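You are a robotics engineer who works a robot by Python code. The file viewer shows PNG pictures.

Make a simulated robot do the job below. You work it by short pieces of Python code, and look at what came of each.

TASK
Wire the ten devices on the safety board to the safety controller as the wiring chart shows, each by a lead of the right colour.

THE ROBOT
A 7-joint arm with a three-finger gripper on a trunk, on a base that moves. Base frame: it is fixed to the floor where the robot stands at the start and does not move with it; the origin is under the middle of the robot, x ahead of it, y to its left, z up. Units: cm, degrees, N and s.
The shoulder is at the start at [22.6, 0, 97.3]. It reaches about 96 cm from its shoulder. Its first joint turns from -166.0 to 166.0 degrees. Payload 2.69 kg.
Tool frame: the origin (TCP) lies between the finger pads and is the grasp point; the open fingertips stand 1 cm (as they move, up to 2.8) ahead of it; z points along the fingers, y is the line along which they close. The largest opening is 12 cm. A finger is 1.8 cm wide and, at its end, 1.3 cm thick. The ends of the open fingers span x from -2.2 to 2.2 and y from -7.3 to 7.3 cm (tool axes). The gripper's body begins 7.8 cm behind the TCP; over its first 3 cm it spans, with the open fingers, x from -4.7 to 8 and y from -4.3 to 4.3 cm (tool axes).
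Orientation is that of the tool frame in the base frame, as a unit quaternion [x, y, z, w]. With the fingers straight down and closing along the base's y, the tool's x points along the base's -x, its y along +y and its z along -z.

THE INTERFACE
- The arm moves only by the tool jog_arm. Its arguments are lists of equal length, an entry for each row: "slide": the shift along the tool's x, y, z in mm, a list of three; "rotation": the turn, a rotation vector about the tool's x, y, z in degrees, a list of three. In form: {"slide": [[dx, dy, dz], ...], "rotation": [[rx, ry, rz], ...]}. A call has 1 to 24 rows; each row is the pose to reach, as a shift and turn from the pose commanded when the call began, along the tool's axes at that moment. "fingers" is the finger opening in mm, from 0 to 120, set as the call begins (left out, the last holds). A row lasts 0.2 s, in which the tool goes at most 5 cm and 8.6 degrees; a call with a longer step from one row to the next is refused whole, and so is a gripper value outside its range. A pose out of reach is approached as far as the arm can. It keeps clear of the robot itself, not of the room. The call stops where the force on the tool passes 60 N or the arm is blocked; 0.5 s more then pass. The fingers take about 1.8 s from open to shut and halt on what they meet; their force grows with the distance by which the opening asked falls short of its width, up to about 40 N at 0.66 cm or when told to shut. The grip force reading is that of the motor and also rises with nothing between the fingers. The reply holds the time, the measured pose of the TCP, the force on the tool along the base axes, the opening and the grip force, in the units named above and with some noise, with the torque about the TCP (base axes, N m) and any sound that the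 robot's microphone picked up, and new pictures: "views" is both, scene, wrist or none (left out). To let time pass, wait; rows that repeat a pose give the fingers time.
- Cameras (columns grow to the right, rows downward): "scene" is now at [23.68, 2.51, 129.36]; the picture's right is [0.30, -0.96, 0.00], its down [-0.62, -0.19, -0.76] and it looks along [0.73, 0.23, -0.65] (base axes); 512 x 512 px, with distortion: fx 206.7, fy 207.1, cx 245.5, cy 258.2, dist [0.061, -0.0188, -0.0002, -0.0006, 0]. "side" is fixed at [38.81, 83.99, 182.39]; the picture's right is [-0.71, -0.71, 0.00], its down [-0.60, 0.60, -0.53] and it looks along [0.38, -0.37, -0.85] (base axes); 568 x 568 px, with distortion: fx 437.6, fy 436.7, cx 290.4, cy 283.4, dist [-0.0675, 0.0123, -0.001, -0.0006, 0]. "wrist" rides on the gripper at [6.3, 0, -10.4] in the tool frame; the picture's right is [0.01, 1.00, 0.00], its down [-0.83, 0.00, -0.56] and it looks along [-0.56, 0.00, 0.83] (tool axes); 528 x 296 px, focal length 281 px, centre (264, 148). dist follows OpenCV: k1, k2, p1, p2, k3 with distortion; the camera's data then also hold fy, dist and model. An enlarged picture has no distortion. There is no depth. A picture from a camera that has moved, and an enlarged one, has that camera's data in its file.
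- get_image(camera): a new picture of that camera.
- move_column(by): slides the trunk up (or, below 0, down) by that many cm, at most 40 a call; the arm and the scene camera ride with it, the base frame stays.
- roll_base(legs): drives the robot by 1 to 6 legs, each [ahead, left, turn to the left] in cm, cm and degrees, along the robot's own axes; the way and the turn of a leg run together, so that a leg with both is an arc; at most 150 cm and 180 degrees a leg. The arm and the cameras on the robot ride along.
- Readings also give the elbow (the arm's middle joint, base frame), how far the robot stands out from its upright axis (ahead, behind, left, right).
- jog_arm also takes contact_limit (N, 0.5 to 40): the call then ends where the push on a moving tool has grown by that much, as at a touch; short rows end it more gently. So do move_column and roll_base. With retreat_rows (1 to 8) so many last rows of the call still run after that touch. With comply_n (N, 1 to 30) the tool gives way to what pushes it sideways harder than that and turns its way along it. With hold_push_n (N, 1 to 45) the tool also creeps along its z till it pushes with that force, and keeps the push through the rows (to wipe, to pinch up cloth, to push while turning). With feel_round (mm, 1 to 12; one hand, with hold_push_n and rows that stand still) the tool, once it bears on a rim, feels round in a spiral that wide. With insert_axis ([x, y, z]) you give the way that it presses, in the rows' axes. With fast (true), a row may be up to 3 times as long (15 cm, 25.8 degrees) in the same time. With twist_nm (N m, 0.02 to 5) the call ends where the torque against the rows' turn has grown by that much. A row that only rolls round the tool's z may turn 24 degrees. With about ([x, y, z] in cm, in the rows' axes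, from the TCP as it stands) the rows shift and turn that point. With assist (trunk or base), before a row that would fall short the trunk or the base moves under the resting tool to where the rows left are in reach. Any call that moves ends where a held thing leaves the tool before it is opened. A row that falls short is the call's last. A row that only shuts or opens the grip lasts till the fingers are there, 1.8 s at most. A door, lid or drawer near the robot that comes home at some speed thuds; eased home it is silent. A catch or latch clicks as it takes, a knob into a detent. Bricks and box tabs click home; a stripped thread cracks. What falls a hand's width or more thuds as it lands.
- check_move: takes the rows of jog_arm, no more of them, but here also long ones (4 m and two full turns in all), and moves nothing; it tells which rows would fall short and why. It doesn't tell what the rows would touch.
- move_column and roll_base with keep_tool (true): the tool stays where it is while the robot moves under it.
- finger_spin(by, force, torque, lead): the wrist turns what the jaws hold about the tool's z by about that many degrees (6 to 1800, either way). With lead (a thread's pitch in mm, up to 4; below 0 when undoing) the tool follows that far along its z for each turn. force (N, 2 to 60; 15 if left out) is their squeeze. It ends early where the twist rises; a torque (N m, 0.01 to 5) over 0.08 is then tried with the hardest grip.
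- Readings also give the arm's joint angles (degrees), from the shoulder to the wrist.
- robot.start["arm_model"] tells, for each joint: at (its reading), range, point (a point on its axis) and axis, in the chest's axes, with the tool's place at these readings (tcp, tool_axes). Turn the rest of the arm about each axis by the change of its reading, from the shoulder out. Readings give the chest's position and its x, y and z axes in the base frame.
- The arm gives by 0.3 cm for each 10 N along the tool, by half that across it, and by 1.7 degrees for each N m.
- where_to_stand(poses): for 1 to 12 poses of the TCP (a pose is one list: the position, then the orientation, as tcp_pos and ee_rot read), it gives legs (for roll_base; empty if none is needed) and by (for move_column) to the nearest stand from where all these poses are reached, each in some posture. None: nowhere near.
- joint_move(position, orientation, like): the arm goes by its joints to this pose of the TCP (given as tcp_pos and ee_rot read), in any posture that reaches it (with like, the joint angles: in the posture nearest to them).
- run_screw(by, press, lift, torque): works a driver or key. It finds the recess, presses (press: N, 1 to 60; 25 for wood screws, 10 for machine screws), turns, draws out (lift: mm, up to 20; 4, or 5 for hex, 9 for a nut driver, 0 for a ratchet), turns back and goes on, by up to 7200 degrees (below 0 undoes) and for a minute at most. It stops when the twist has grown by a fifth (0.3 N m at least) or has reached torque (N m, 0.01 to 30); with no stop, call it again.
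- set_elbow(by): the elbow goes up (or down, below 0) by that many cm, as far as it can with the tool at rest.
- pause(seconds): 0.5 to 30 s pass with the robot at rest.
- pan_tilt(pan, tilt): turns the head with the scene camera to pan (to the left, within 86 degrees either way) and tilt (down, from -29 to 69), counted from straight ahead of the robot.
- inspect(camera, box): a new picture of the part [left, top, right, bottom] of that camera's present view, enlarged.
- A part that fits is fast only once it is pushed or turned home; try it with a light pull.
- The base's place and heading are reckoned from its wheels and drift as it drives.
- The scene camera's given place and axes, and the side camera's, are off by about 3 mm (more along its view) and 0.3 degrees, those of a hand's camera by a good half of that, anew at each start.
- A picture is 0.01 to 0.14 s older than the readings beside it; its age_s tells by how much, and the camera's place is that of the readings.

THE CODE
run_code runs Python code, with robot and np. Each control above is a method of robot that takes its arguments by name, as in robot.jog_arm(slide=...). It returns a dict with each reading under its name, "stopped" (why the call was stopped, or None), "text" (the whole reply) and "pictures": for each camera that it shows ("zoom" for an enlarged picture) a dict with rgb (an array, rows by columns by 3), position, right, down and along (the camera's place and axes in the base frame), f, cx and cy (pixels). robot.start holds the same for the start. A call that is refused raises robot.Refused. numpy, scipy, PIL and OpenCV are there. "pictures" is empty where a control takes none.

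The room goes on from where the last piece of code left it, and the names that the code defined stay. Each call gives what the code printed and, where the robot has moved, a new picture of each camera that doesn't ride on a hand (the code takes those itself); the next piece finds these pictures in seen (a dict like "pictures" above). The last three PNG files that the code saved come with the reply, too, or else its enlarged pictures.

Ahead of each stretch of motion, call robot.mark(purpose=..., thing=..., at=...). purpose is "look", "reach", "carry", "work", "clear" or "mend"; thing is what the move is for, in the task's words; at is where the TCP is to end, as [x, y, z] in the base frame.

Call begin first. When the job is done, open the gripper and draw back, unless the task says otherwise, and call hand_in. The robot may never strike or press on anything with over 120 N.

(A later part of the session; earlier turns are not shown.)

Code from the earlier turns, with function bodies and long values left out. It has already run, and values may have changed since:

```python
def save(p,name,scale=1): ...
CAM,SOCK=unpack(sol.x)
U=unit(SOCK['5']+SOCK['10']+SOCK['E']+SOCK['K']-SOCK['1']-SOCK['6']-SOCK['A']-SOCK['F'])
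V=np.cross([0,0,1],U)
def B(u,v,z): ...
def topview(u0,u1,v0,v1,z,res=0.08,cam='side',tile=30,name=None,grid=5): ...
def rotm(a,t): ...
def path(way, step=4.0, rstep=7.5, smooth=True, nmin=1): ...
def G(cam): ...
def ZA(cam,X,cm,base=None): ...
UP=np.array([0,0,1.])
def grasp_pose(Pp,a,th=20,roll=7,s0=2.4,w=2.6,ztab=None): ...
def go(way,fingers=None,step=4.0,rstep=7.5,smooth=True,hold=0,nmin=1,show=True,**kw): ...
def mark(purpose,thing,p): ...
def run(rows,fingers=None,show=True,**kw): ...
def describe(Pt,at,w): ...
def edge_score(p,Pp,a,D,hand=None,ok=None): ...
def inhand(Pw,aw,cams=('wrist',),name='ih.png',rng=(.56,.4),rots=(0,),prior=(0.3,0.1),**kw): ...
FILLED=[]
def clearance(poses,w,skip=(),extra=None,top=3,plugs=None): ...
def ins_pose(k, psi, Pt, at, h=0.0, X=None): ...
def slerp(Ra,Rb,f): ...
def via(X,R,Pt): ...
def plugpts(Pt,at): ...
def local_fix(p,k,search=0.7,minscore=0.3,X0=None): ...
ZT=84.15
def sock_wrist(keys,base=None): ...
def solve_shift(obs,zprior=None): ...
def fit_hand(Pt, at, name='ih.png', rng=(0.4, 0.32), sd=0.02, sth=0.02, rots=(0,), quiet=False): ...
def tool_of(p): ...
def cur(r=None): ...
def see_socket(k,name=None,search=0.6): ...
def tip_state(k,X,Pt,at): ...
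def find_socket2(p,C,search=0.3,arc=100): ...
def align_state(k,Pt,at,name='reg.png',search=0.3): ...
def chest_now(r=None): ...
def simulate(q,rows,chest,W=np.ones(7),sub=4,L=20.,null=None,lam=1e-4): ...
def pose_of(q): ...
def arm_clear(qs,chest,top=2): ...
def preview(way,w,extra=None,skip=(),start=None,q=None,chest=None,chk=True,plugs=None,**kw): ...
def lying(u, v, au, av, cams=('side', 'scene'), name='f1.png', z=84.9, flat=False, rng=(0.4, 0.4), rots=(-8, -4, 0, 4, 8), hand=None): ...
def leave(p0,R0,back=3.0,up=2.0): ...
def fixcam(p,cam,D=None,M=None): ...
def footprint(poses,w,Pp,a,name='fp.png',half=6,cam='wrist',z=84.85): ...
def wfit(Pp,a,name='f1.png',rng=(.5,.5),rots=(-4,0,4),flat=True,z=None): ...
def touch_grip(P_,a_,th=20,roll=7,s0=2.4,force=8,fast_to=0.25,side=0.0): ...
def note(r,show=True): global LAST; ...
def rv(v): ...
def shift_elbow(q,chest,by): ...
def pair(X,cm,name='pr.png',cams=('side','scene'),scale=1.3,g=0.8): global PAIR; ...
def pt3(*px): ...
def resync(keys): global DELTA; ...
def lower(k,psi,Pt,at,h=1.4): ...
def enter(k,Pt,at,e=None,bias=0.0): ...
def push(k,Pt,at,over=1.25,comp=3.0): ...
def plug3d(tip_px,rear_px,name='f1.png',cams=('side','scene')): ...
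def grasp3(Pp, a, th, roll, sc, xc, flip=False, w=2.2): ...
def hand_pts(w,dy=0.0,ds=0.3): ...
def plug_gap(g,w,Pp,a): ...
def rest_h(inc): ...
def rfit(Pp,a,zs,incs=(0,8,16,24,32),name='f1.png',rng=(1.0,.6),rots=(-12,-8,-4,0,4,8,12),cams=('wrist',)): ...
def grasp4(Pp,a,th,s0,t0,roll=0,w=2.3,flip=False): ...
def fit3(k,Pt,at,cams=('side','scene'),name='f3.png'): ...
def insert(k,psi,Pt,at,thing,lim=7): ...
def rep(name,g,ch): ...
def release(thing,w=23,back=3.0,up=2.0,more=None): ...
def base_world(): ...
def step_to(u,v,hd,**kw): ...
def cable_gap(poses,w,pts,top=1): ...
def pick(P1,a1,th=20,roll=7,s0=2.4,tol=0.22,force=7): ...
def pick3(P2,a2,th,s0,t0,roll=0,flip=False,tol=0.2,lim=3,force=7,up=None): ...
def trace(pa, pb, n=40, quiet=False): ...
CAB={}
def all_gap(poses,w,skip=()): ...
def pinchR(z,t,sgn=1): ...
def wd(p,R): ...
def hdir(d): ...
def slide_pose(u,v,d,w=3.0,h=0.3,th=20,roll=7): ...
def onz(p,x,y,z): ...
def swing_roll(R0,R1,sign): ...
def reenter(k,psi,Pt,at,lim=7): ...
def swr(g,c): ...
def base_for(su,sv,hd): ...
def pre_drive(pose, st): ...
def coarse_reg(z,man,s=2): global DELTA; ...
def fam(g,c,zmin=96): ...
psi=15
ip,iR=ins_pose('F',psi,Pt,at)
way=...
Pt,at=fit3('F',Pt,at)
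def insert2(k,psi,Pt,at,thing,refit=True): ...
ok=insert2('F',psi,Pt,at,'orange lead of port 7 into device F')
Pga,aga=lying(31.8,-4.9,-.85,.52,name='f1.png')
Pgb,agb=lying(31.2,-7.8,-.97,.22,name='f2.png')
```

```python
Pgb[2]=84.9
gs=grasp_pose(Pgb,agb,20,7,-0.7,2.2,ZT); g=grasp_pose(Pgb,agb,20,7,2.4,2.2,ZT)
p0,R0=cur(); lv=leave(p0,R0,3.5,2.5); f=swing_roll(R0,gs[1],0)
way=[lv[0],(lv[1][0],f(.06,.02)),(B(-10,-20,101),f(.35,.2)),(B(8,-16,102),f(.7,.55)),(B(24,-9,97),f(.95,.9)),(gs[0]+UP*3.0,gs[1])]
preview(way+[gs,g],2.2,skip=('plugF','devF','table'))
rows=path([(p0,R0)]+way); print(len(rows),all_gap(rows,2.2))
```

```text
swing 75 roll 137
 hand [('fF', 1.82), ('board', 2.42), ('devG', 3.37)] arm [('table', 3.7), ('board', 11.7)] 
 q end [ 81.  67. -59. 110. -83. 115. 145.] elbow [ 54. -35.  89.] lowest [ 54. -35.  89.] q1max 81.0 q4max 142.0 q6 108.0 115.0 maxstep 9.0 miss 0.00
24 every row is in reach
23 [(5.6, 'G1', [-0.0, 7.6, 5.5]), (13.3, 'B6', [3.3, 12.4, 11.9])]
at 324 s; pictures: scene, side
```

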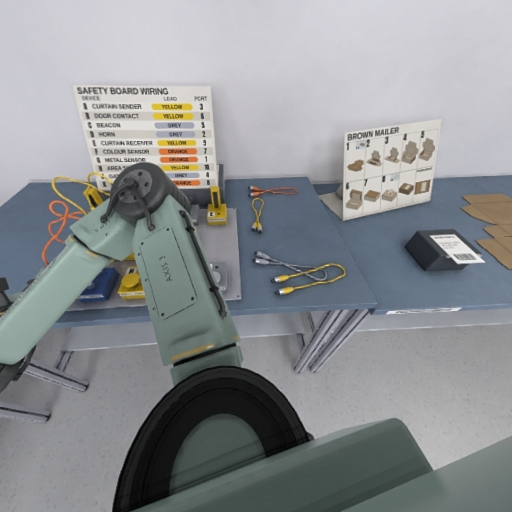

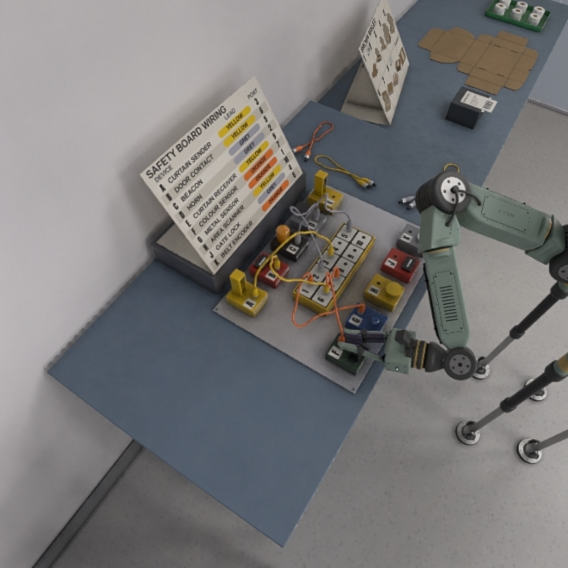

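```python
for nm,sch in [('swing first',[(.15,.0),(.6,.05),(.9,.3),(1,.8)]),('roll first',[(.03,.02),(.15,.4),(.45,.8),(.85,1)]),('late both',[(.03,0),(.15,.05),(.4,.25),(.8,.75)])]:
    way=[lv[0],(lv[1][0],f(*sch[0])),(B(-10,-19,101),f(*sch[1])),(B(8,-13,102),f(*sch[2])),(B(24,-8,97),f(*sch[3])),(gs[0]+UP*3.0,gs[1])]
    print(nm); preview(way+[gs,g],2.2,skip=('plugF','devF','table'),chk=False)
print(fam(g,chest_now(),90))
```

```text
swing first
 hand [('fF', 1.17), ('board', 2.38), ('devG', 2.87)] arm [('table', 9.8), ('fH', 13.6)] 
 q end [ 86.  78. -68. 110. -76. 104. 143.] elbow [ 57. -37.  95.] lowest [ 57. -37.  95.] q1max 86.0 q4max 132.0 q6 93.0 108.0 maxstep 9.0 miss 0.00
roll first
 hand [('fF', 1.88), ('board', 2.4), ('devG', 3.33)] arm [('table', 0.5), ('board', 9.8)] 
 q end [ 81.  67. -59. 110. -83. 115. 146.] elbow [ 54. -35.  89.] lowest [ 54. -35.  89.] q1max 81.0 q4max 147.0 q6 112.0 115.0 maxstep 6.0 miss 0.00
late both
 hand [('fF', 1.87), ('board', 2.4), ('devG', 3.37)] arm [('table', 0.7), ('board', 9.0)] 
 q end [ 81.  67. -59. 110. -83. 115. 145.] elbow [ 54. -35.  89.] lowest [ 54. -35.  89.] q1max 81.0 q4max 146.0 q6 108.0 115.0 maxstep 11.0 miss 0.00
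[(60, [91, 120, 110, -42, 66, 121]), (70, [92, 112, 110, -50, 72, 127]), (80, [92, 104, 110, -57, 79, 132]), (90, [91, 96, 110, -63, 86, 137]), (100, [90, 88, 110, -69, 94, 140]), (110, [87, 80, 110, -74, 101, 143]), (120, [84, 72, 110, -79, 109, 145])]
at 324 s; pictures: none, as the robot has not moved
```

```python
sch=[(.15,.0),(.7,.0),(1,.2),(1,.75)]
way=[lv[0],(lv[1][0],f(*sch[0])),(B(-10,-17,100),f(*sch[1])),(B(8,-12,100),f(*sch[2])),(B(24,-8,96),f(*sch[3])),(gs[0]+UP*3.0,gs[1])]
qe=preview(way+[gs,g],2.2,skip=('plugF','devF','table'),chk=False)
rows=path([(p0,R0)]+way); print(len(rows),all_gap(rows,2.2))
Pt_,at_=g[1].T@(Pgb-g[0]),g[1].T@agb
for psi in (0,10,20):
    ip,iR=ins_pose('4',psi,Pt_,at_); f2=swing_roll(g[1],iR,0)
    w2=[(g[0]+UP*2,g[1]),via(B(19,-6.5,88.5),g[1],Pt_),via(B(13,-4,95),f2(.4,.5),Pt_),via(B(7,0,96),f2(.85,.95),Pt_),(ip+UP*3.3,iR),(ip,iR)]
    preview(w2,1.5,start=g,q=qe,skip=('ctrl','table'))
    print(all_gap([(ip,iR),(ip+UP*3,iR)],2.3))
```

```text
hand [('fF', 1.2), ('board', 2.42), ('devG', 2.89)] arm [('table', 12.1), ('fH', 13.6)] 
 q end [ 89.  86. -75. 110. -70.  95. 141.] elbow [ 58. -39.  99.] lowest [ 58. -39.  99.] q1max 89.0 q4max 131.0 q6 88.0 108.0 maxstep 9.0 miss 0.00
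28 [(5.0, 'G1', [-0.6, 6.1, 6.5]), (11.3, 'C5', [8.2, -10.0, 7.6])]
swing 74 roll -120
 hand [('devK', 0.81), ('plug3', 2.33), ('plug5', 2.34)] arm [('fJ', 7.0), ('fH', 7.0)] 
 q end [  43.  113. -102.  137. -150.   92.  117.] elbow [ 38. -19. 115.] lowest [ 58. -38. 101.] q1max 87.0 q4max 138.0 q6 82.0 96.0 maxstep 11.0 miss 0.00
[(0.8, 'C5', [2.9, 3.3, 2.5]), (2.4, 'A3', [-0.9, -5.2, 3.1])]
swing 70 roll -130
 hand [('devK', 0.81), ('plug5', 2.26), ('plug3', 2.31)] arm [('fJ', 6.7), ('devJ', 7.5)] 
 q end [  54.  103.  -97.  140. -159.   82.  103.] elbow [ 45. -21. 109.] lowest [ 58. -38. 101.] q1max 87.0 q4max 140.0 q6 75.0 96.0 maxstep 15.0 miss 0.00
[(0.8, 'C5', [2.9, 3.2, 1.9]), (2.6, 'A3', [2.2, -5.1, 3.0])]
swing 66 roll -139
 hand [('devK', 0.87), ('plug5', 2.01), ('plug3', 2.37)] arm [('pinK', 6.2), ('fK', 6.3)] 
 q end [  63.   89.  -92.  141. -162.   71.   84.] elbow [ 50. -25. 101.] lowest [ 50. -25. 101.] q1max 87.0 q4max 141.0 q6 68.0 96.0 maxstep 18.0 miss 0.00
[(0.7, 'C5', [2.8, 3.2, 1.4]), (2.7, 'A3', [2.5, -4.8, 3.8])]
at 324 s; pictures: none, as the robot has not moved
```

```python
release('orange lead in device F',22,3.5,2.5)
mark('reach','grey lead for port 4 and device J',g[0])
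r=go(way,step=4,rstep=8,hold=1)
P1,a1=wfit(Pgb,agb); print((P1-Pgb)@np.c_[U,V,UP])
gs=grasp_pose(P1,a1,20,7,-0.7,2.2); g=grasp_pose(P1,a1,20,7,2.4,2.2)
footprint([gs,g],2.2,P1+a1*2,a1); save(G('wrist'),'w.png',2)
```

```text
t 328.4 stop  | tcp [ 12.38 -10.99  99.66] Fuv [-0.63 -0.47 -0.1 ] grip 2.18 0.0  
   q [ 62.  92. -59. 116. -65.  97.  83.] elb [ 50. -25. 105.] []
t 331.2 stop  | tcp [31.13 -7.65 90.38] Fuv [-0.39 -0.32  0.2 ] grip 2.18 0.1  
   q [ 87.  93. -76. 110. -64.  90. 143.] elb [ 58. -37. 105.] []
   err [-0.02 -0.04  0.03] 0.35
plug [30.98 -7.35 85.22] dir [-0.98  0.19  0.01] [(78, 0.01)]
[0.21 0.32 0.32]
at 331 s; pictures: scene, side, f1.png, fp.png, w.png
```

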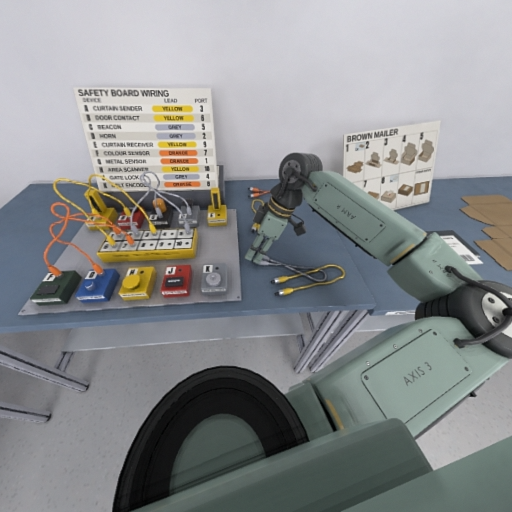

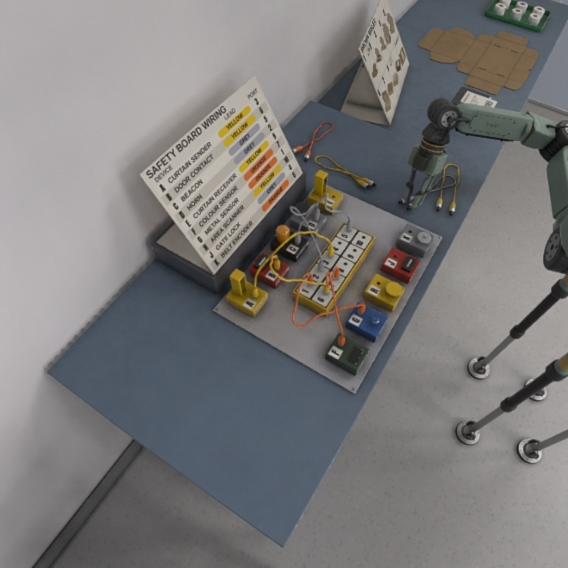

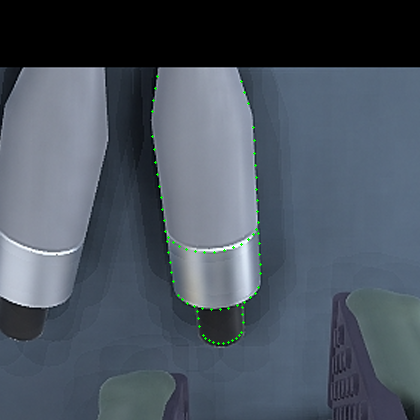

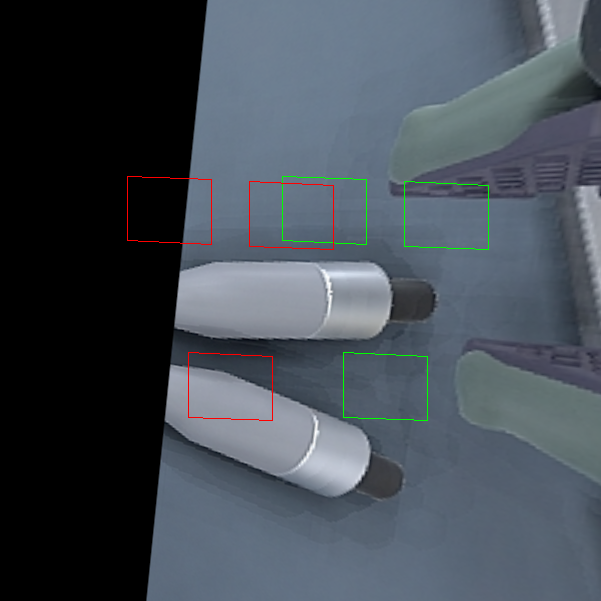

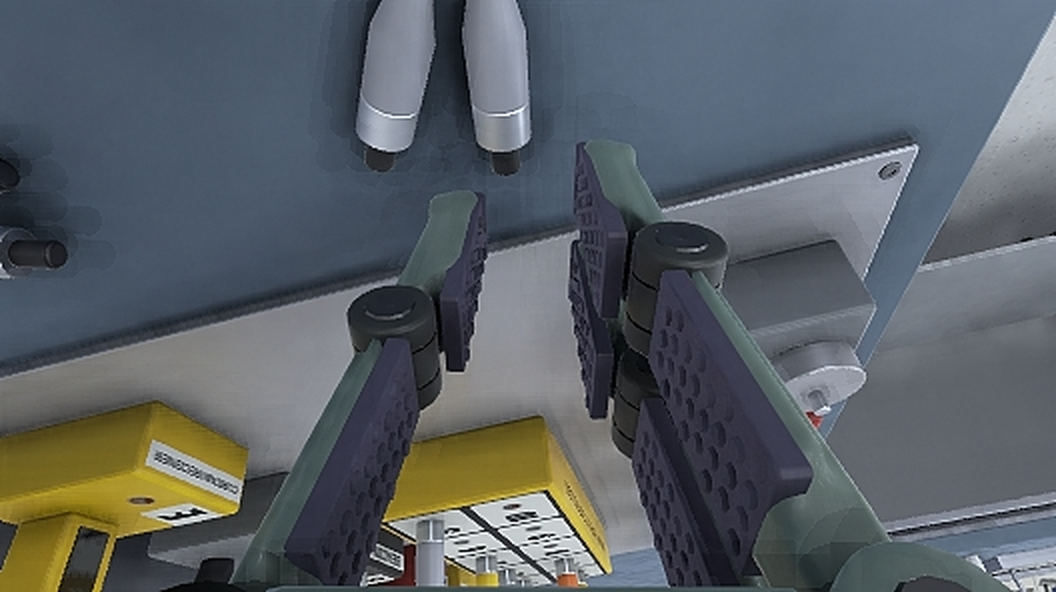

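```python
gs=grasp_pose(P1,a1,20,7,-0.5,2.2); g=grasp_pose(P1,a1,20,7,2.4,2.2); sh_=-g[1][:,1]*0.08
way=[(gs[0]+UP*1.8+sh_,gs[1]),(gs[0]+UP*0.35+sh_,gs[1]),(g[0]+UP*0.25+sh_,g[1])]
r=go(way,step=0.55,smooth=False,contact_limit=3)
P2,a2=wfit(P1,a1,rng=(1.0,.5),rots=(-8,-4,0,4,8)); hp,hR=cur(); describe(hR.T@(P2-hp),hR.T@a2,2.2); save(G('wrist'),'w.png',2)
```

```text
t 333.0 stop stopped in row 6: the force on the tool changed by as much as was aske | tcp [31.7  -7.14 88.16] Fuv [-0.63 -0.47 -0.2 ] grip 2.18 0.1  
   q [ 86.  92. -79. 109. -66.  90. 139.] elb [ 57. -37. 104.] []
   err [-2.71 -0.11  0.66] 0.3
plug [31.01 -7.48 85.23] dir [-0.98  0.18  0.01] [(89, 0.009)]
in hand: shoulder [0.58 0.29 3.  ] theta 19.6 yaw 0.6 s0 -0.44 t0 -0.48
at 333 s; pictures: scene, side, f1.png, w.png
```

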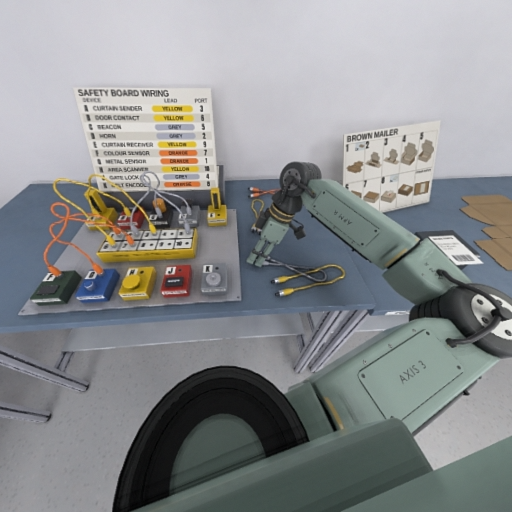

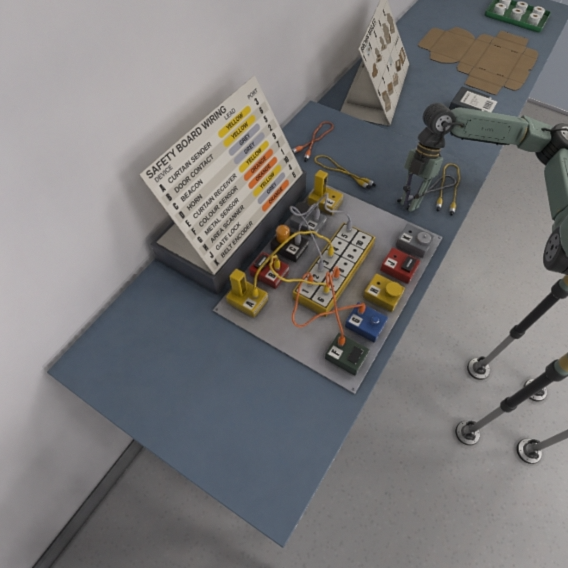

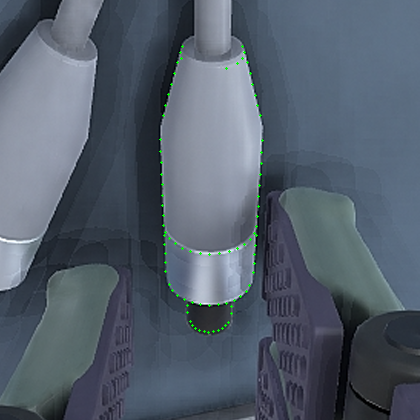

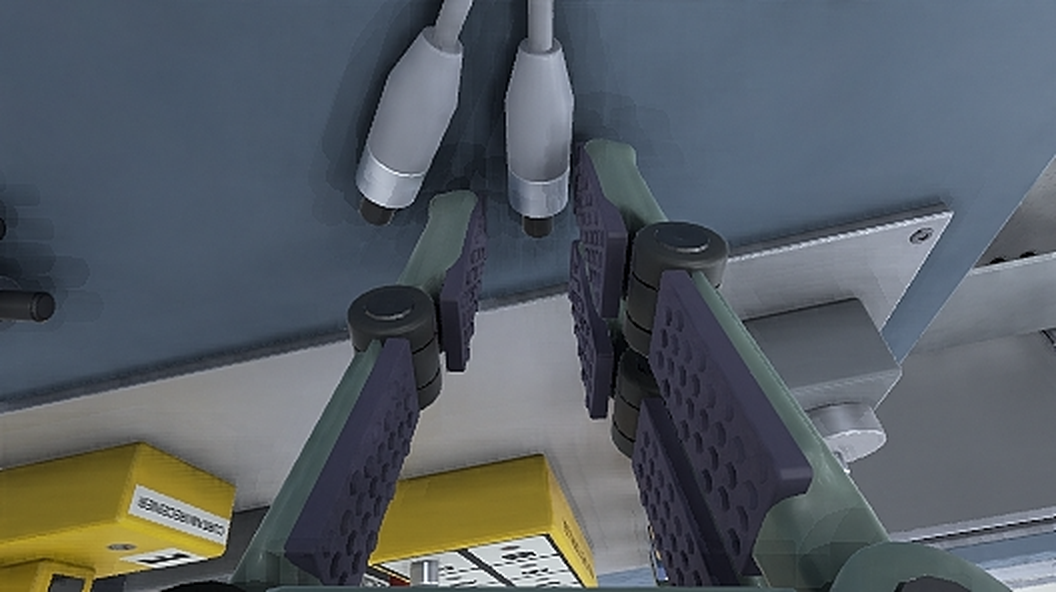

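```python
g=grasp_pose(P2,a2,20,7,2.4,2.2); gs=grasp_pose(P2,a2,20,7,-0.1,2.2); sh_=-g[1][:,1]*0.06
way=[(gs[0]+UP*0.4+sh_,gs[1]),(g[0]+UP*0.35+sh_,g[1])]
r=go(way,step=0.5,contact_limit=5)
P2,a2=wfit(P2,a2,rng=(1.0,.5),rots=(-8,-4,0,4,8)); hp,hR=cur(); describe(hR.T@(P2-hp),hR.T@a2,2.2); save(G('wrist'),'w.png',2)
```

```text
t 334.6 stop  | tcp [34.3  -7.74 87.97] Fuv [-1.33  0.01  0.4 ] grip 2.18 0.1  
   q [ 89.  91. -79. 108. -66.  91. 134.] elb [ 58. -39. 103.] []
   err [-0.24 -0.09  0.01] 0.66
plug [30.82 -7.5  85.14] dir [-0.98  0.18  0.  ] [(92, 0.007)]
in hand: shoulder [-2.1   0.16  3.88] theta 19.6 yaw -0.2 s0 2.38 t0 -0.41
at 335 s; pictures: scene, side, f1.png, w.png
```

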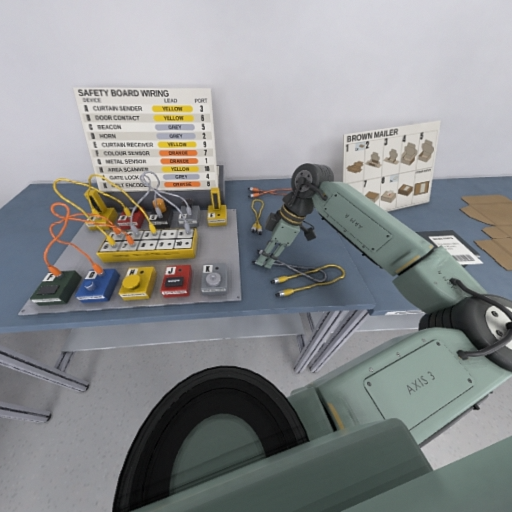

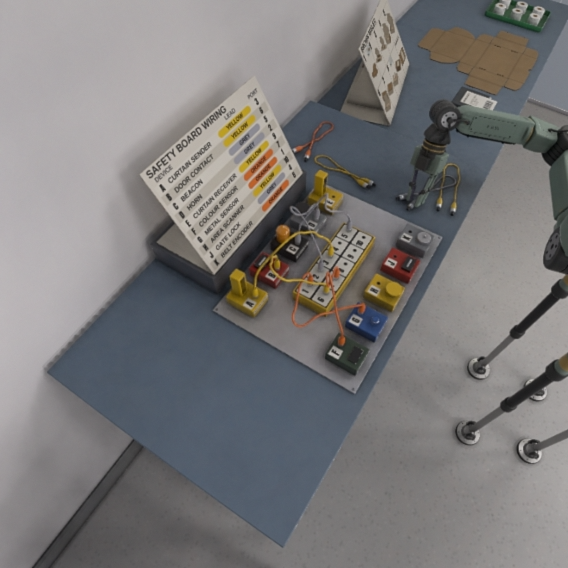

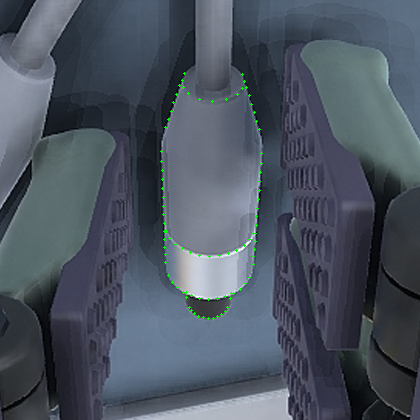

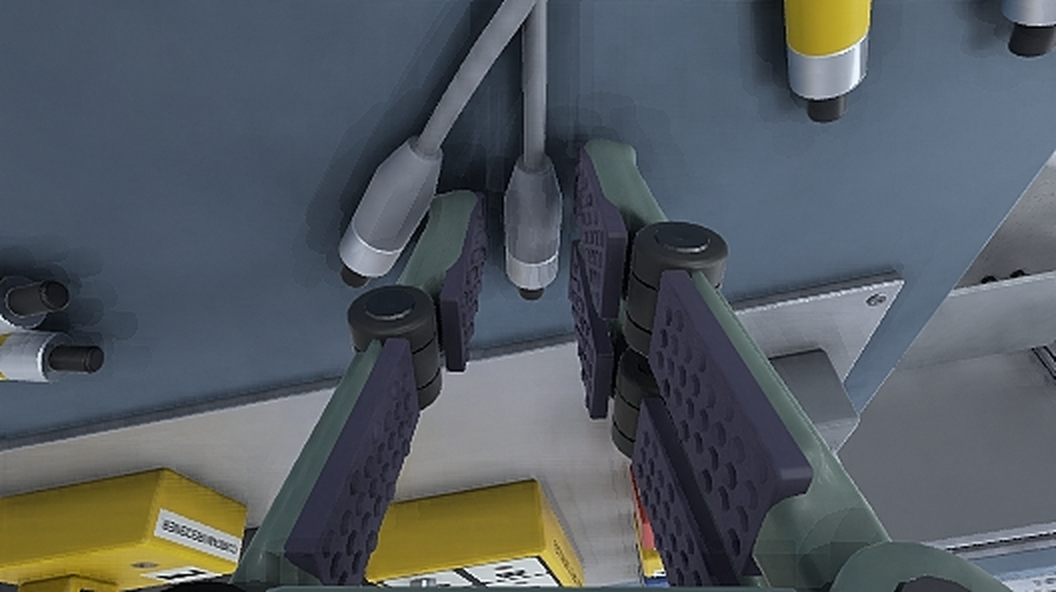

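```python
Pt,at=pick(P2,a2,20)
```

```text
touch: True at [-0.1  -0.13 -0.13] F [-1.2, 0.1, 0.0]
plug [30.92 -7.36 85.08] dir [-0.98  0.18  0.  ] [(88, 0.007)]
in hand: shoulder [-2.32 -0.03  3.37] theta 20.0 yaw -0.2 s0 2.41 t0 0.16
t 337.4 stop  | tcp [34.33 -8.01 87.32] Fuv [-0.46 -0.2  -0.2 ] grip 1.47 24.0  
   q [ 89.  91. -79. 108. -66.  91. 134.] elb [ 58. -39. 103.] []
in hand: shoulder [-2.3   0.02  3.37] theta 19.6 yaw -1.1 s0 2.41 t0 0.08
   n 90 med 0.008
at 337 s; pictures: scene, side, ih.png
```

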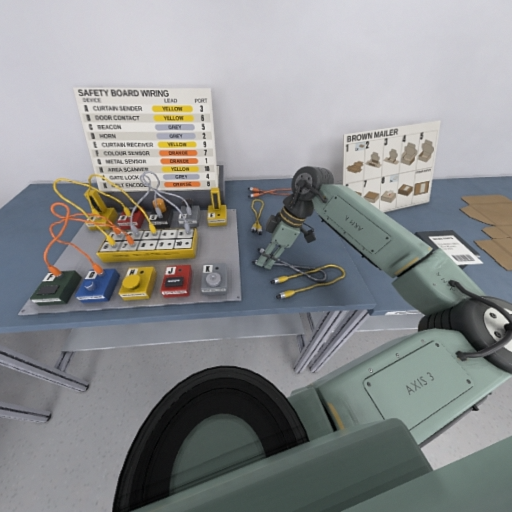

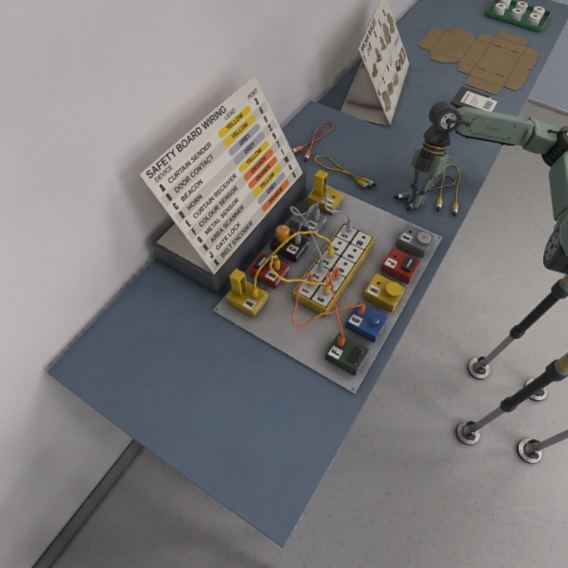

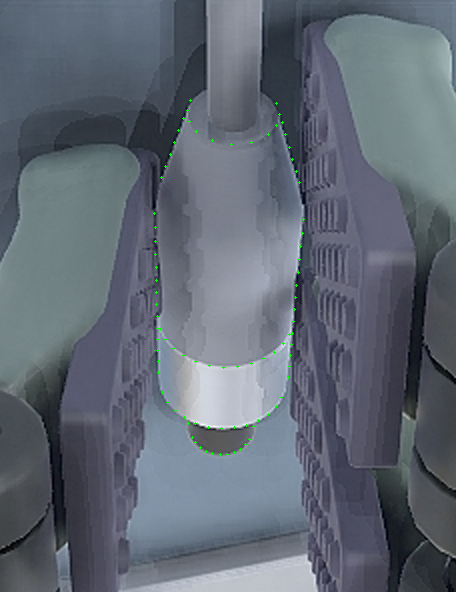

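```python
p0,R0=cur(); psi=5; ip,iR=ins_pose('4',psi,Pt,at)
way=[(p0+UP*1.8-U*1.0,R0),via(B(23,-6.3,88),R0,Pt),via(B(16.5,-5.3,89.5),R0,Pt)]
preview(way,1.5,skip=('table',),chk=False)
mark('carry','grey lead to port 4, sliding it off the yellow lead',ip+UP*3.3)
r=go(way,step=1.8)
topview(14,62,-26,12,84.9,res=0.06,name='tv.png'); save(ZA('scene',B(36,-10,86),20),'z.png',1.6)
```

```text
hand [('devK', 1.91), ('board', 2.8), ('ctrl', 4.64)] arm [('table', 17.0), ('devK', 21.8)] 
 q end [ 73.  97. -77. 109. -63.  86. 152.] elbow [ 53. -30. 107.] lowest [ 57. -37. 104.] q1max 86.0 q4max 110.0 q6 86.0 91.0 maxstep 5.0 miss 0.00
t 339.6 stop  | tcp [19.83 -5.88 91.77] Fuv [-0.89 -0.3  -1.1 ] grip 1.47 23.9  
   q [ 73.  97. -77. 110. -63.  85. 152.] elb [ 53. -30. 107.] []
   err [ 0.05  0.12 -0.04] 0.15
at 340 s; pictures: scene, side, tv.png, z.png
```

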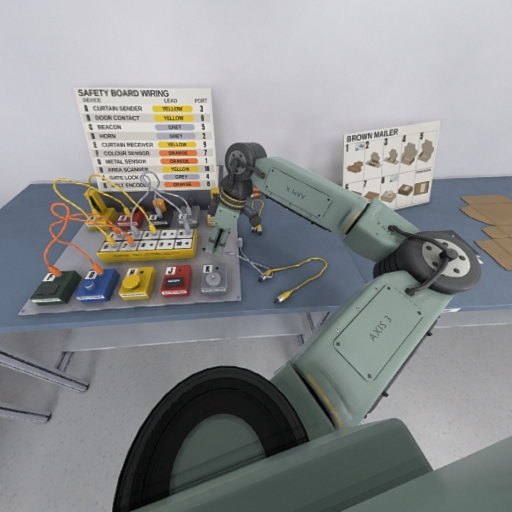

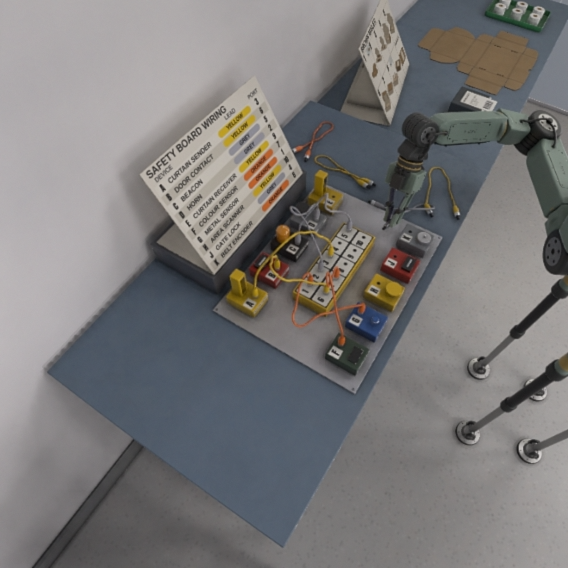

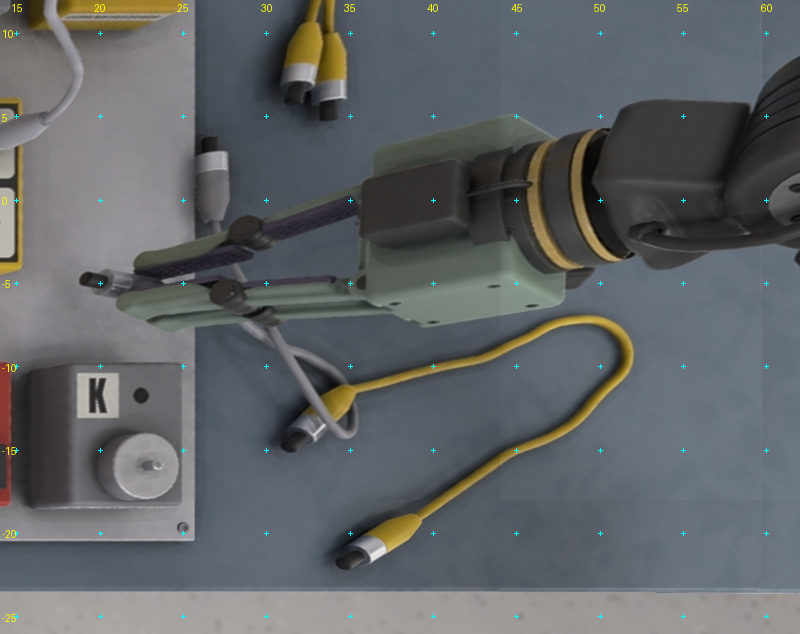

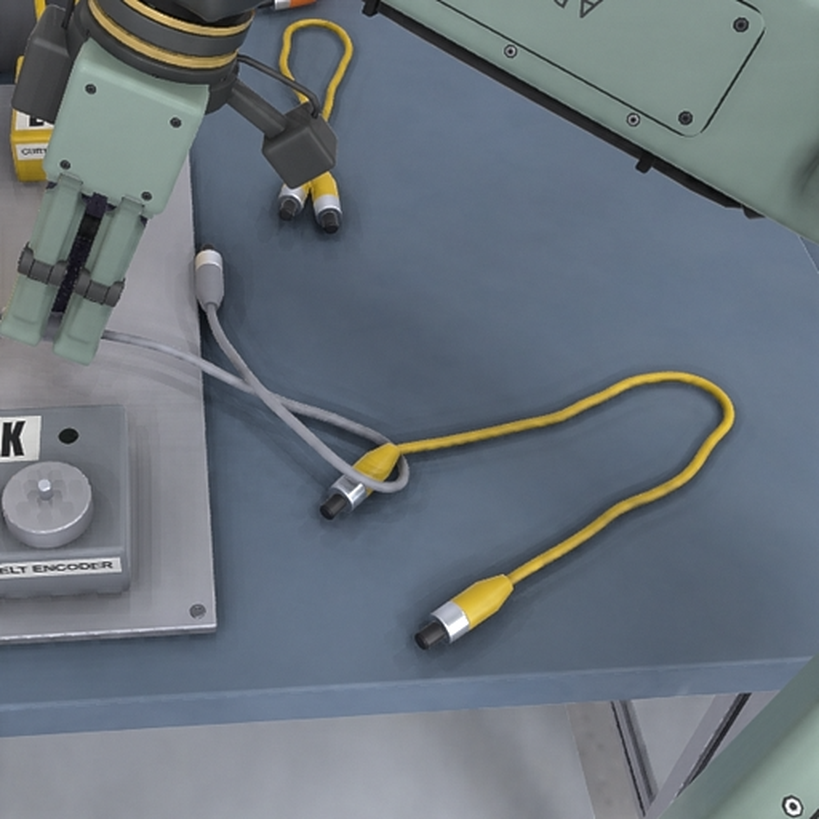

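```python
p0,R0=cur(); X0=p0+R0@Pt; R1=rotm(UP,np.radians(-20))@R0
way=[via(X0-U*3-V*0.5+UP*1.5,R1,Pt)]
preview(way,1.5,skip=('table',))
mark('carry','grey lead to port 4, sliding it off the yellow lead',ip+UP*3.3)
r=go(way,step=1.0,rstep=3.5)
topview(14,62,-26,12,84.9,res=0.06,name='tv.png'); save(ZA('scene',B(34,-10,86),16),'z.png',1.6)
```

```text
hand [('devK', 1.71), ('ctrl', 3.57), ('devJ', 4.08)] arm [('table', 18.4), ('devK', 21.9)] 
 q end [ 78. 119. -85. 118. -50.  62. 168.] elbow [ 51. -34. 120.] lowest [ 53. -30. 108.] q1max 78.0 q4max 118.0 q6 62.0 82.0 maxstep 19.0 miss 0.00
3 every row is in reach
t 341.5 stop  | tcp [16.64 -7.6  93.27] Fuv [ 0.26  0.25 -0.5 ] grip 1.47 23.9  
   q [ 78. 114. -83. 119. -55.  65. 172.] elb [ 52. -33. 117.] []
   err [-0.06  0.01  0.02] 0.41
at 342 s; pictures: scene, side, tv.png, z.png
```

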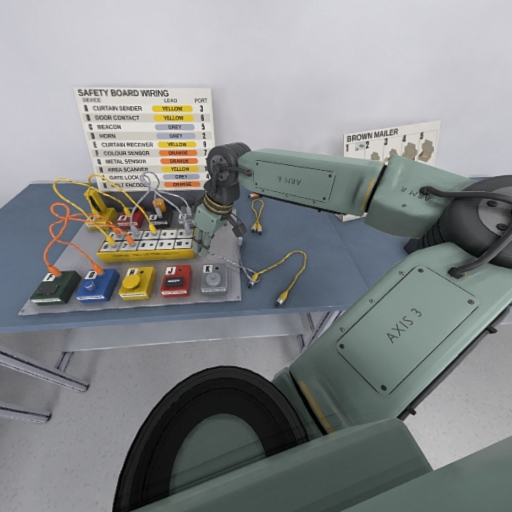

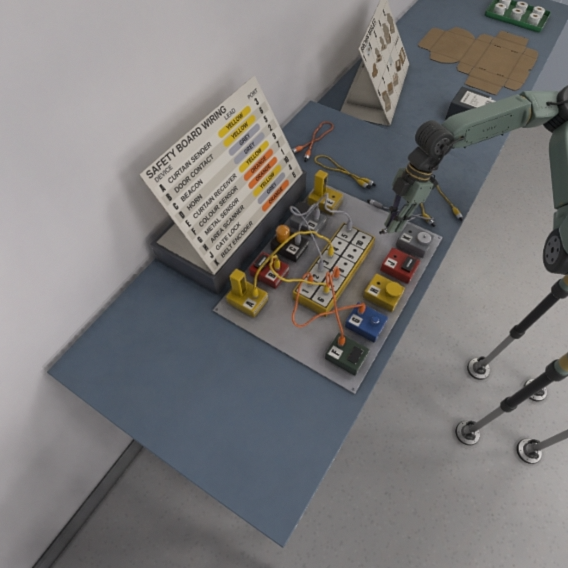

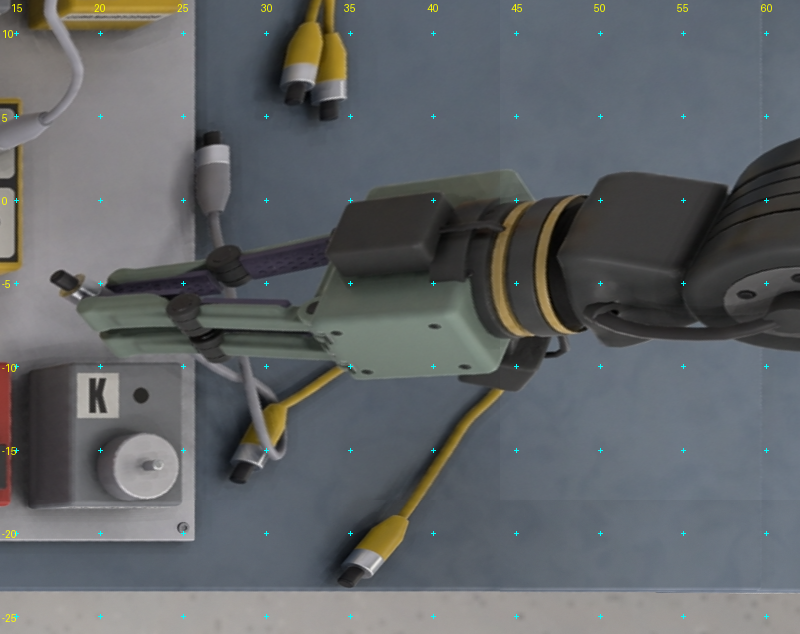

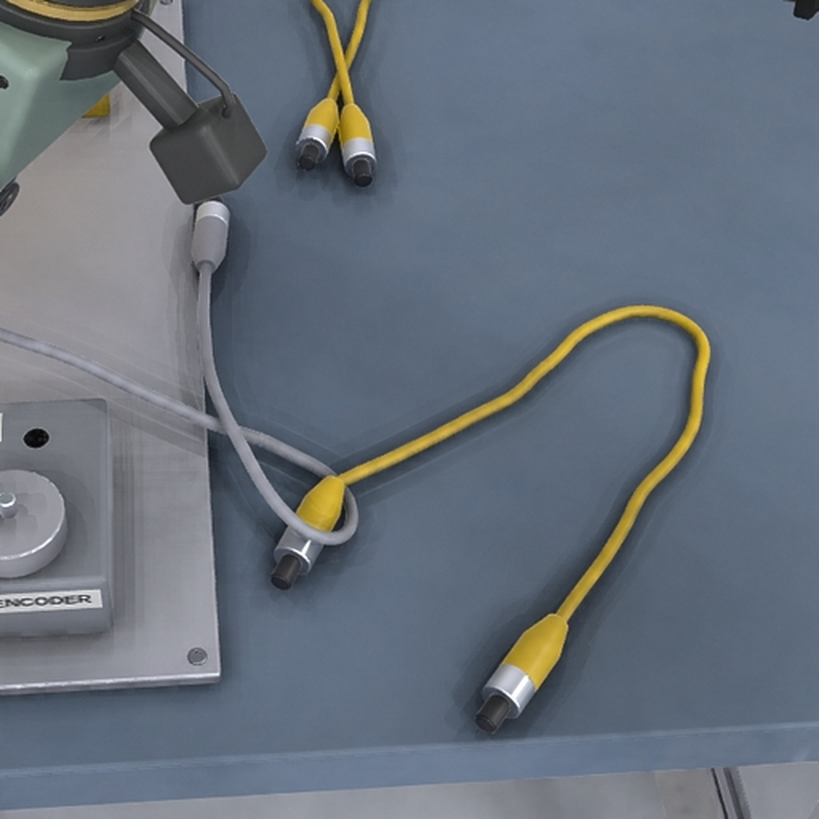

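```python
p0,R0=cur(); X0=p0+R0@Pt; R1=rotm(UP,np.radians(52))@R0
way=[via(X0+U*1.5+V*2.5+UP*0.5,slerp(R0,R1,.5),Pt),via(B(15,-1.5,92.5),R1,Pt)]
preview(way,1.5,skip=('table',)); rows=path([(p0,R0)]+way); print(all_gap(rows,1.5))
mark('mend','grey lead to port 4: draw the caught yellow lead back from the table edge',way[-1][0])
r=go(way,step=1.3,rstep=5)
topview(14,62,-26,12,84.9,res=0.06,name='tv.png'); save(ZA('scene',B(32,-6,86),18),'z.png',1.6)
```

```text
hand [('devK', 2.67), ('ctrl', 3.61), ('plug5', 4.66)] arm [('chart', 12.8), ('fE', 18.7)] 
 q end [ 57. 105. -84.  86. -54.  96. 114.] elbow [ 46. -23. 111.] lowest [ 46. -23. 111.] q1max 75.0 q4max 114.0 q6 70.0 96.0 maxstep 9.0 miss 0.00
7 every row is in reach
[(5.2, 'C5', [-5.2, -5.4, 3.4]), (11.5, 'D2', [-4.1, -14.2, 0.2])]
t 344.2 stop  | tcp [18.14 -0.17 94.79] Fuv [-0.29  0.07 -1.  ] grip 1.47 24.0  
   q [ 57. 106. -84.  86. -53.  96. 114.] elb [ 46. -23. 112.] []
   err [-0.06  0.06  0.07] 0.39
at 345 s; pictures: scene, side, tv.png, z.png
```

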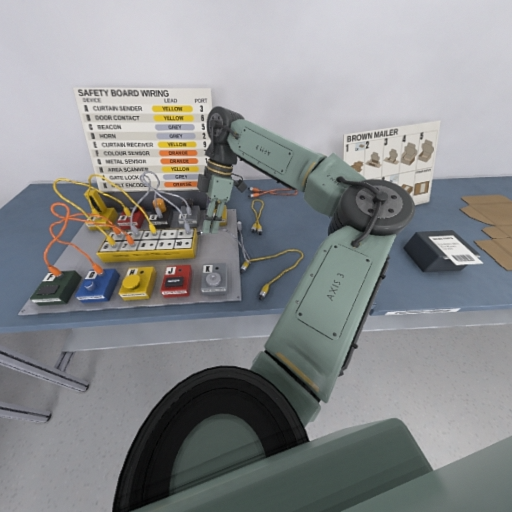

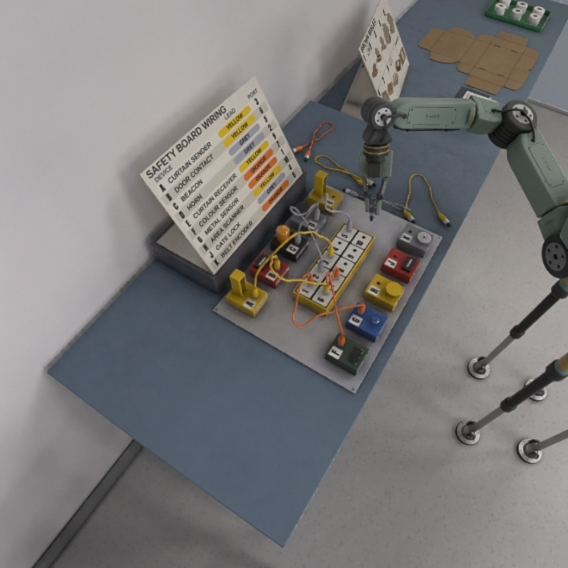

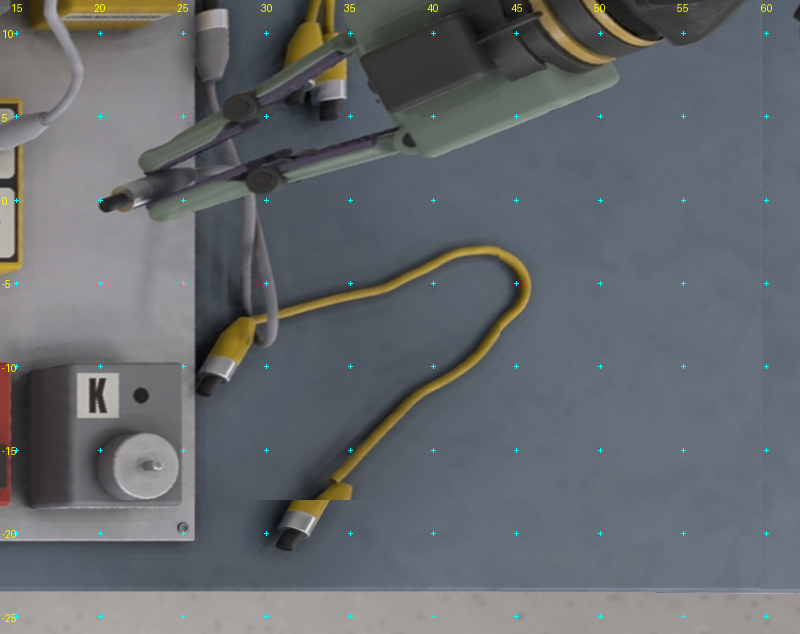

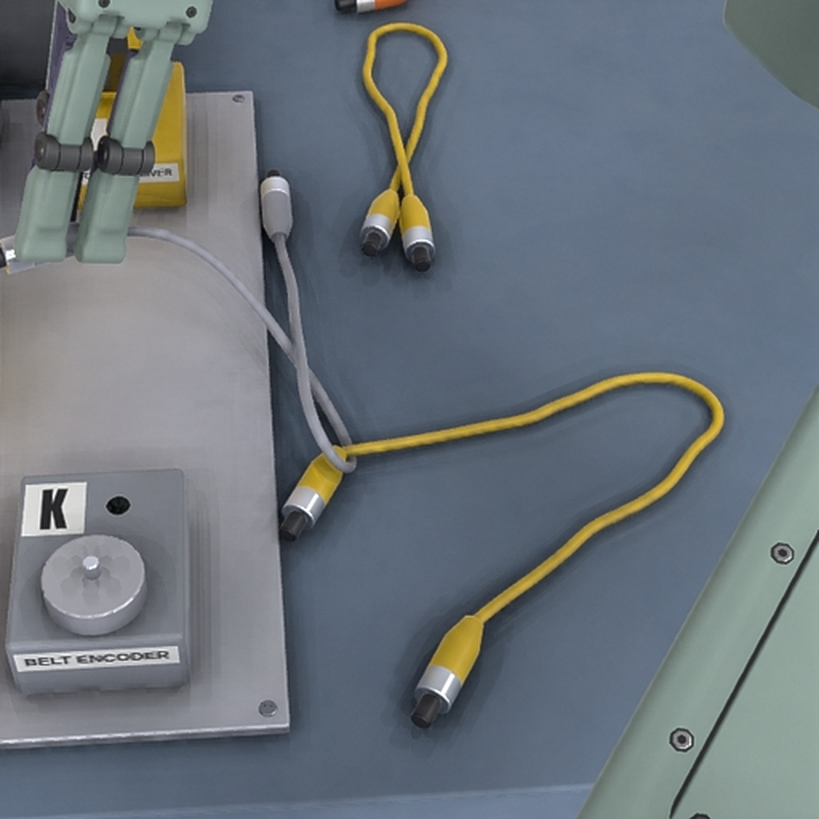

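```python
p0,R0=cur(); psi=6; ip,iR=ins_pose('4',psi,Pt,at); f=swing_roll(R0,iR,0)
way=[via(B(12,-1.5,95),f(.3,.35),Pt),via(B(7,0,95.5),f(.8,.85),Pt),(ip+UP*3.3,iR)]
preview(way+[(ip,iR)],1.5,skip=('ctrl',)); rows=path([(p0,R0)]+way); print(all_gap(rows,1.5))
```

```text
swing 84 roll -90
 hand [('plug3', 2.22), ('plug5', 2.34), ('devJ', 2.44)] arm [('fJ', 6.8), ('devJ', 7.6)] 
 q end [  47.  116. -104.  139. -154.   82.  117.] elbow [ 40. -21. 117.] lowest [ 46. -24. 112.] q1max 66.0 q4max 139.0 q6 67.0 93.0 maxstep 10.0 miss 0.00
18 every row is in reach
[(0.2, 'C5', [2.0, 2.1, 3.1]), (2.9, 'A3', [-0.9, -5.1, 3.7])]
at 345 s; pictures: scene, side
```

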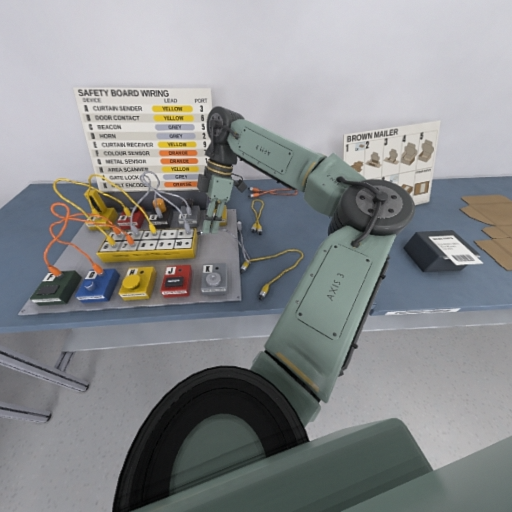

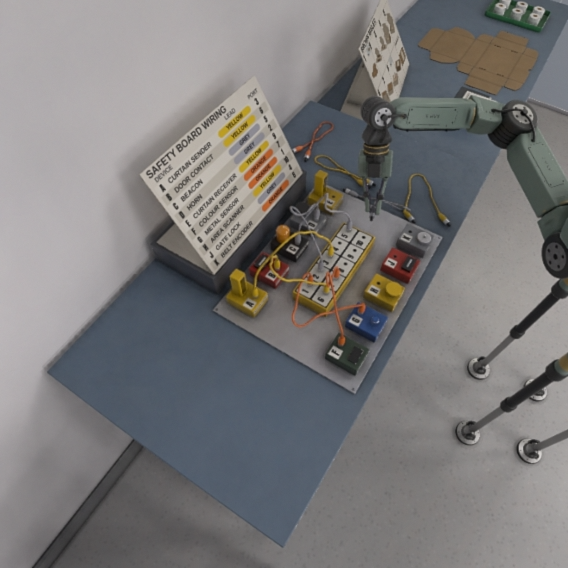

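```python
mark('carry','grey lead to port 4',ip+UP*3.3)
r=go(way,step=2,rstep=6,hold=2)
Pt,at=fit_hand(Pt,at,sd=.03)
resync(['4','9','10','8'])
Pt,at=fit3('4',Pt,at)
pair(B(22,-3,90),22)
```

```text
t 350.2 stop  | tcp [ 5.57 -0.42 95.39] Fuv [-0.79 -0.74 -1.4 ] grip 1.47 24.4  
   q [  52.  108.  -94.  140. -152.   86.  104.] elb [ 43. -21. 113.] []
   err [-0.03  0.09 -0.19] 0.45
in hand: shoulder [-2.31 -0.01  3.36] theta 19.1 yaw -1.5 s0 2.42 t0 0.08
   n 88 med 0.009
   4 [0.14 0.25] 0.63
   9 [0.14 0.23] 0.85
   10 [0.14 0.31] 0.09
   8 [0.01 0.23] 0.1
   shift [0.14 0.21 0.04]
   side socket 4 off [0. 0.] score 0.75
   scene socket 4 off [0.42 0.05] score 0.16
plug [ 5.1   1.87 92.11] dir [-0.01 -0.   -1.  ] [(86, 0.01), (32, 0.008)]
in hand: shoulder [-2.31 -0.01  3.36] theta 19.6 yaw -1.4 s0 2.42 t0 0.09
at 351 s; pictures: scene, side, ih.png, f3.png, pr.png
```

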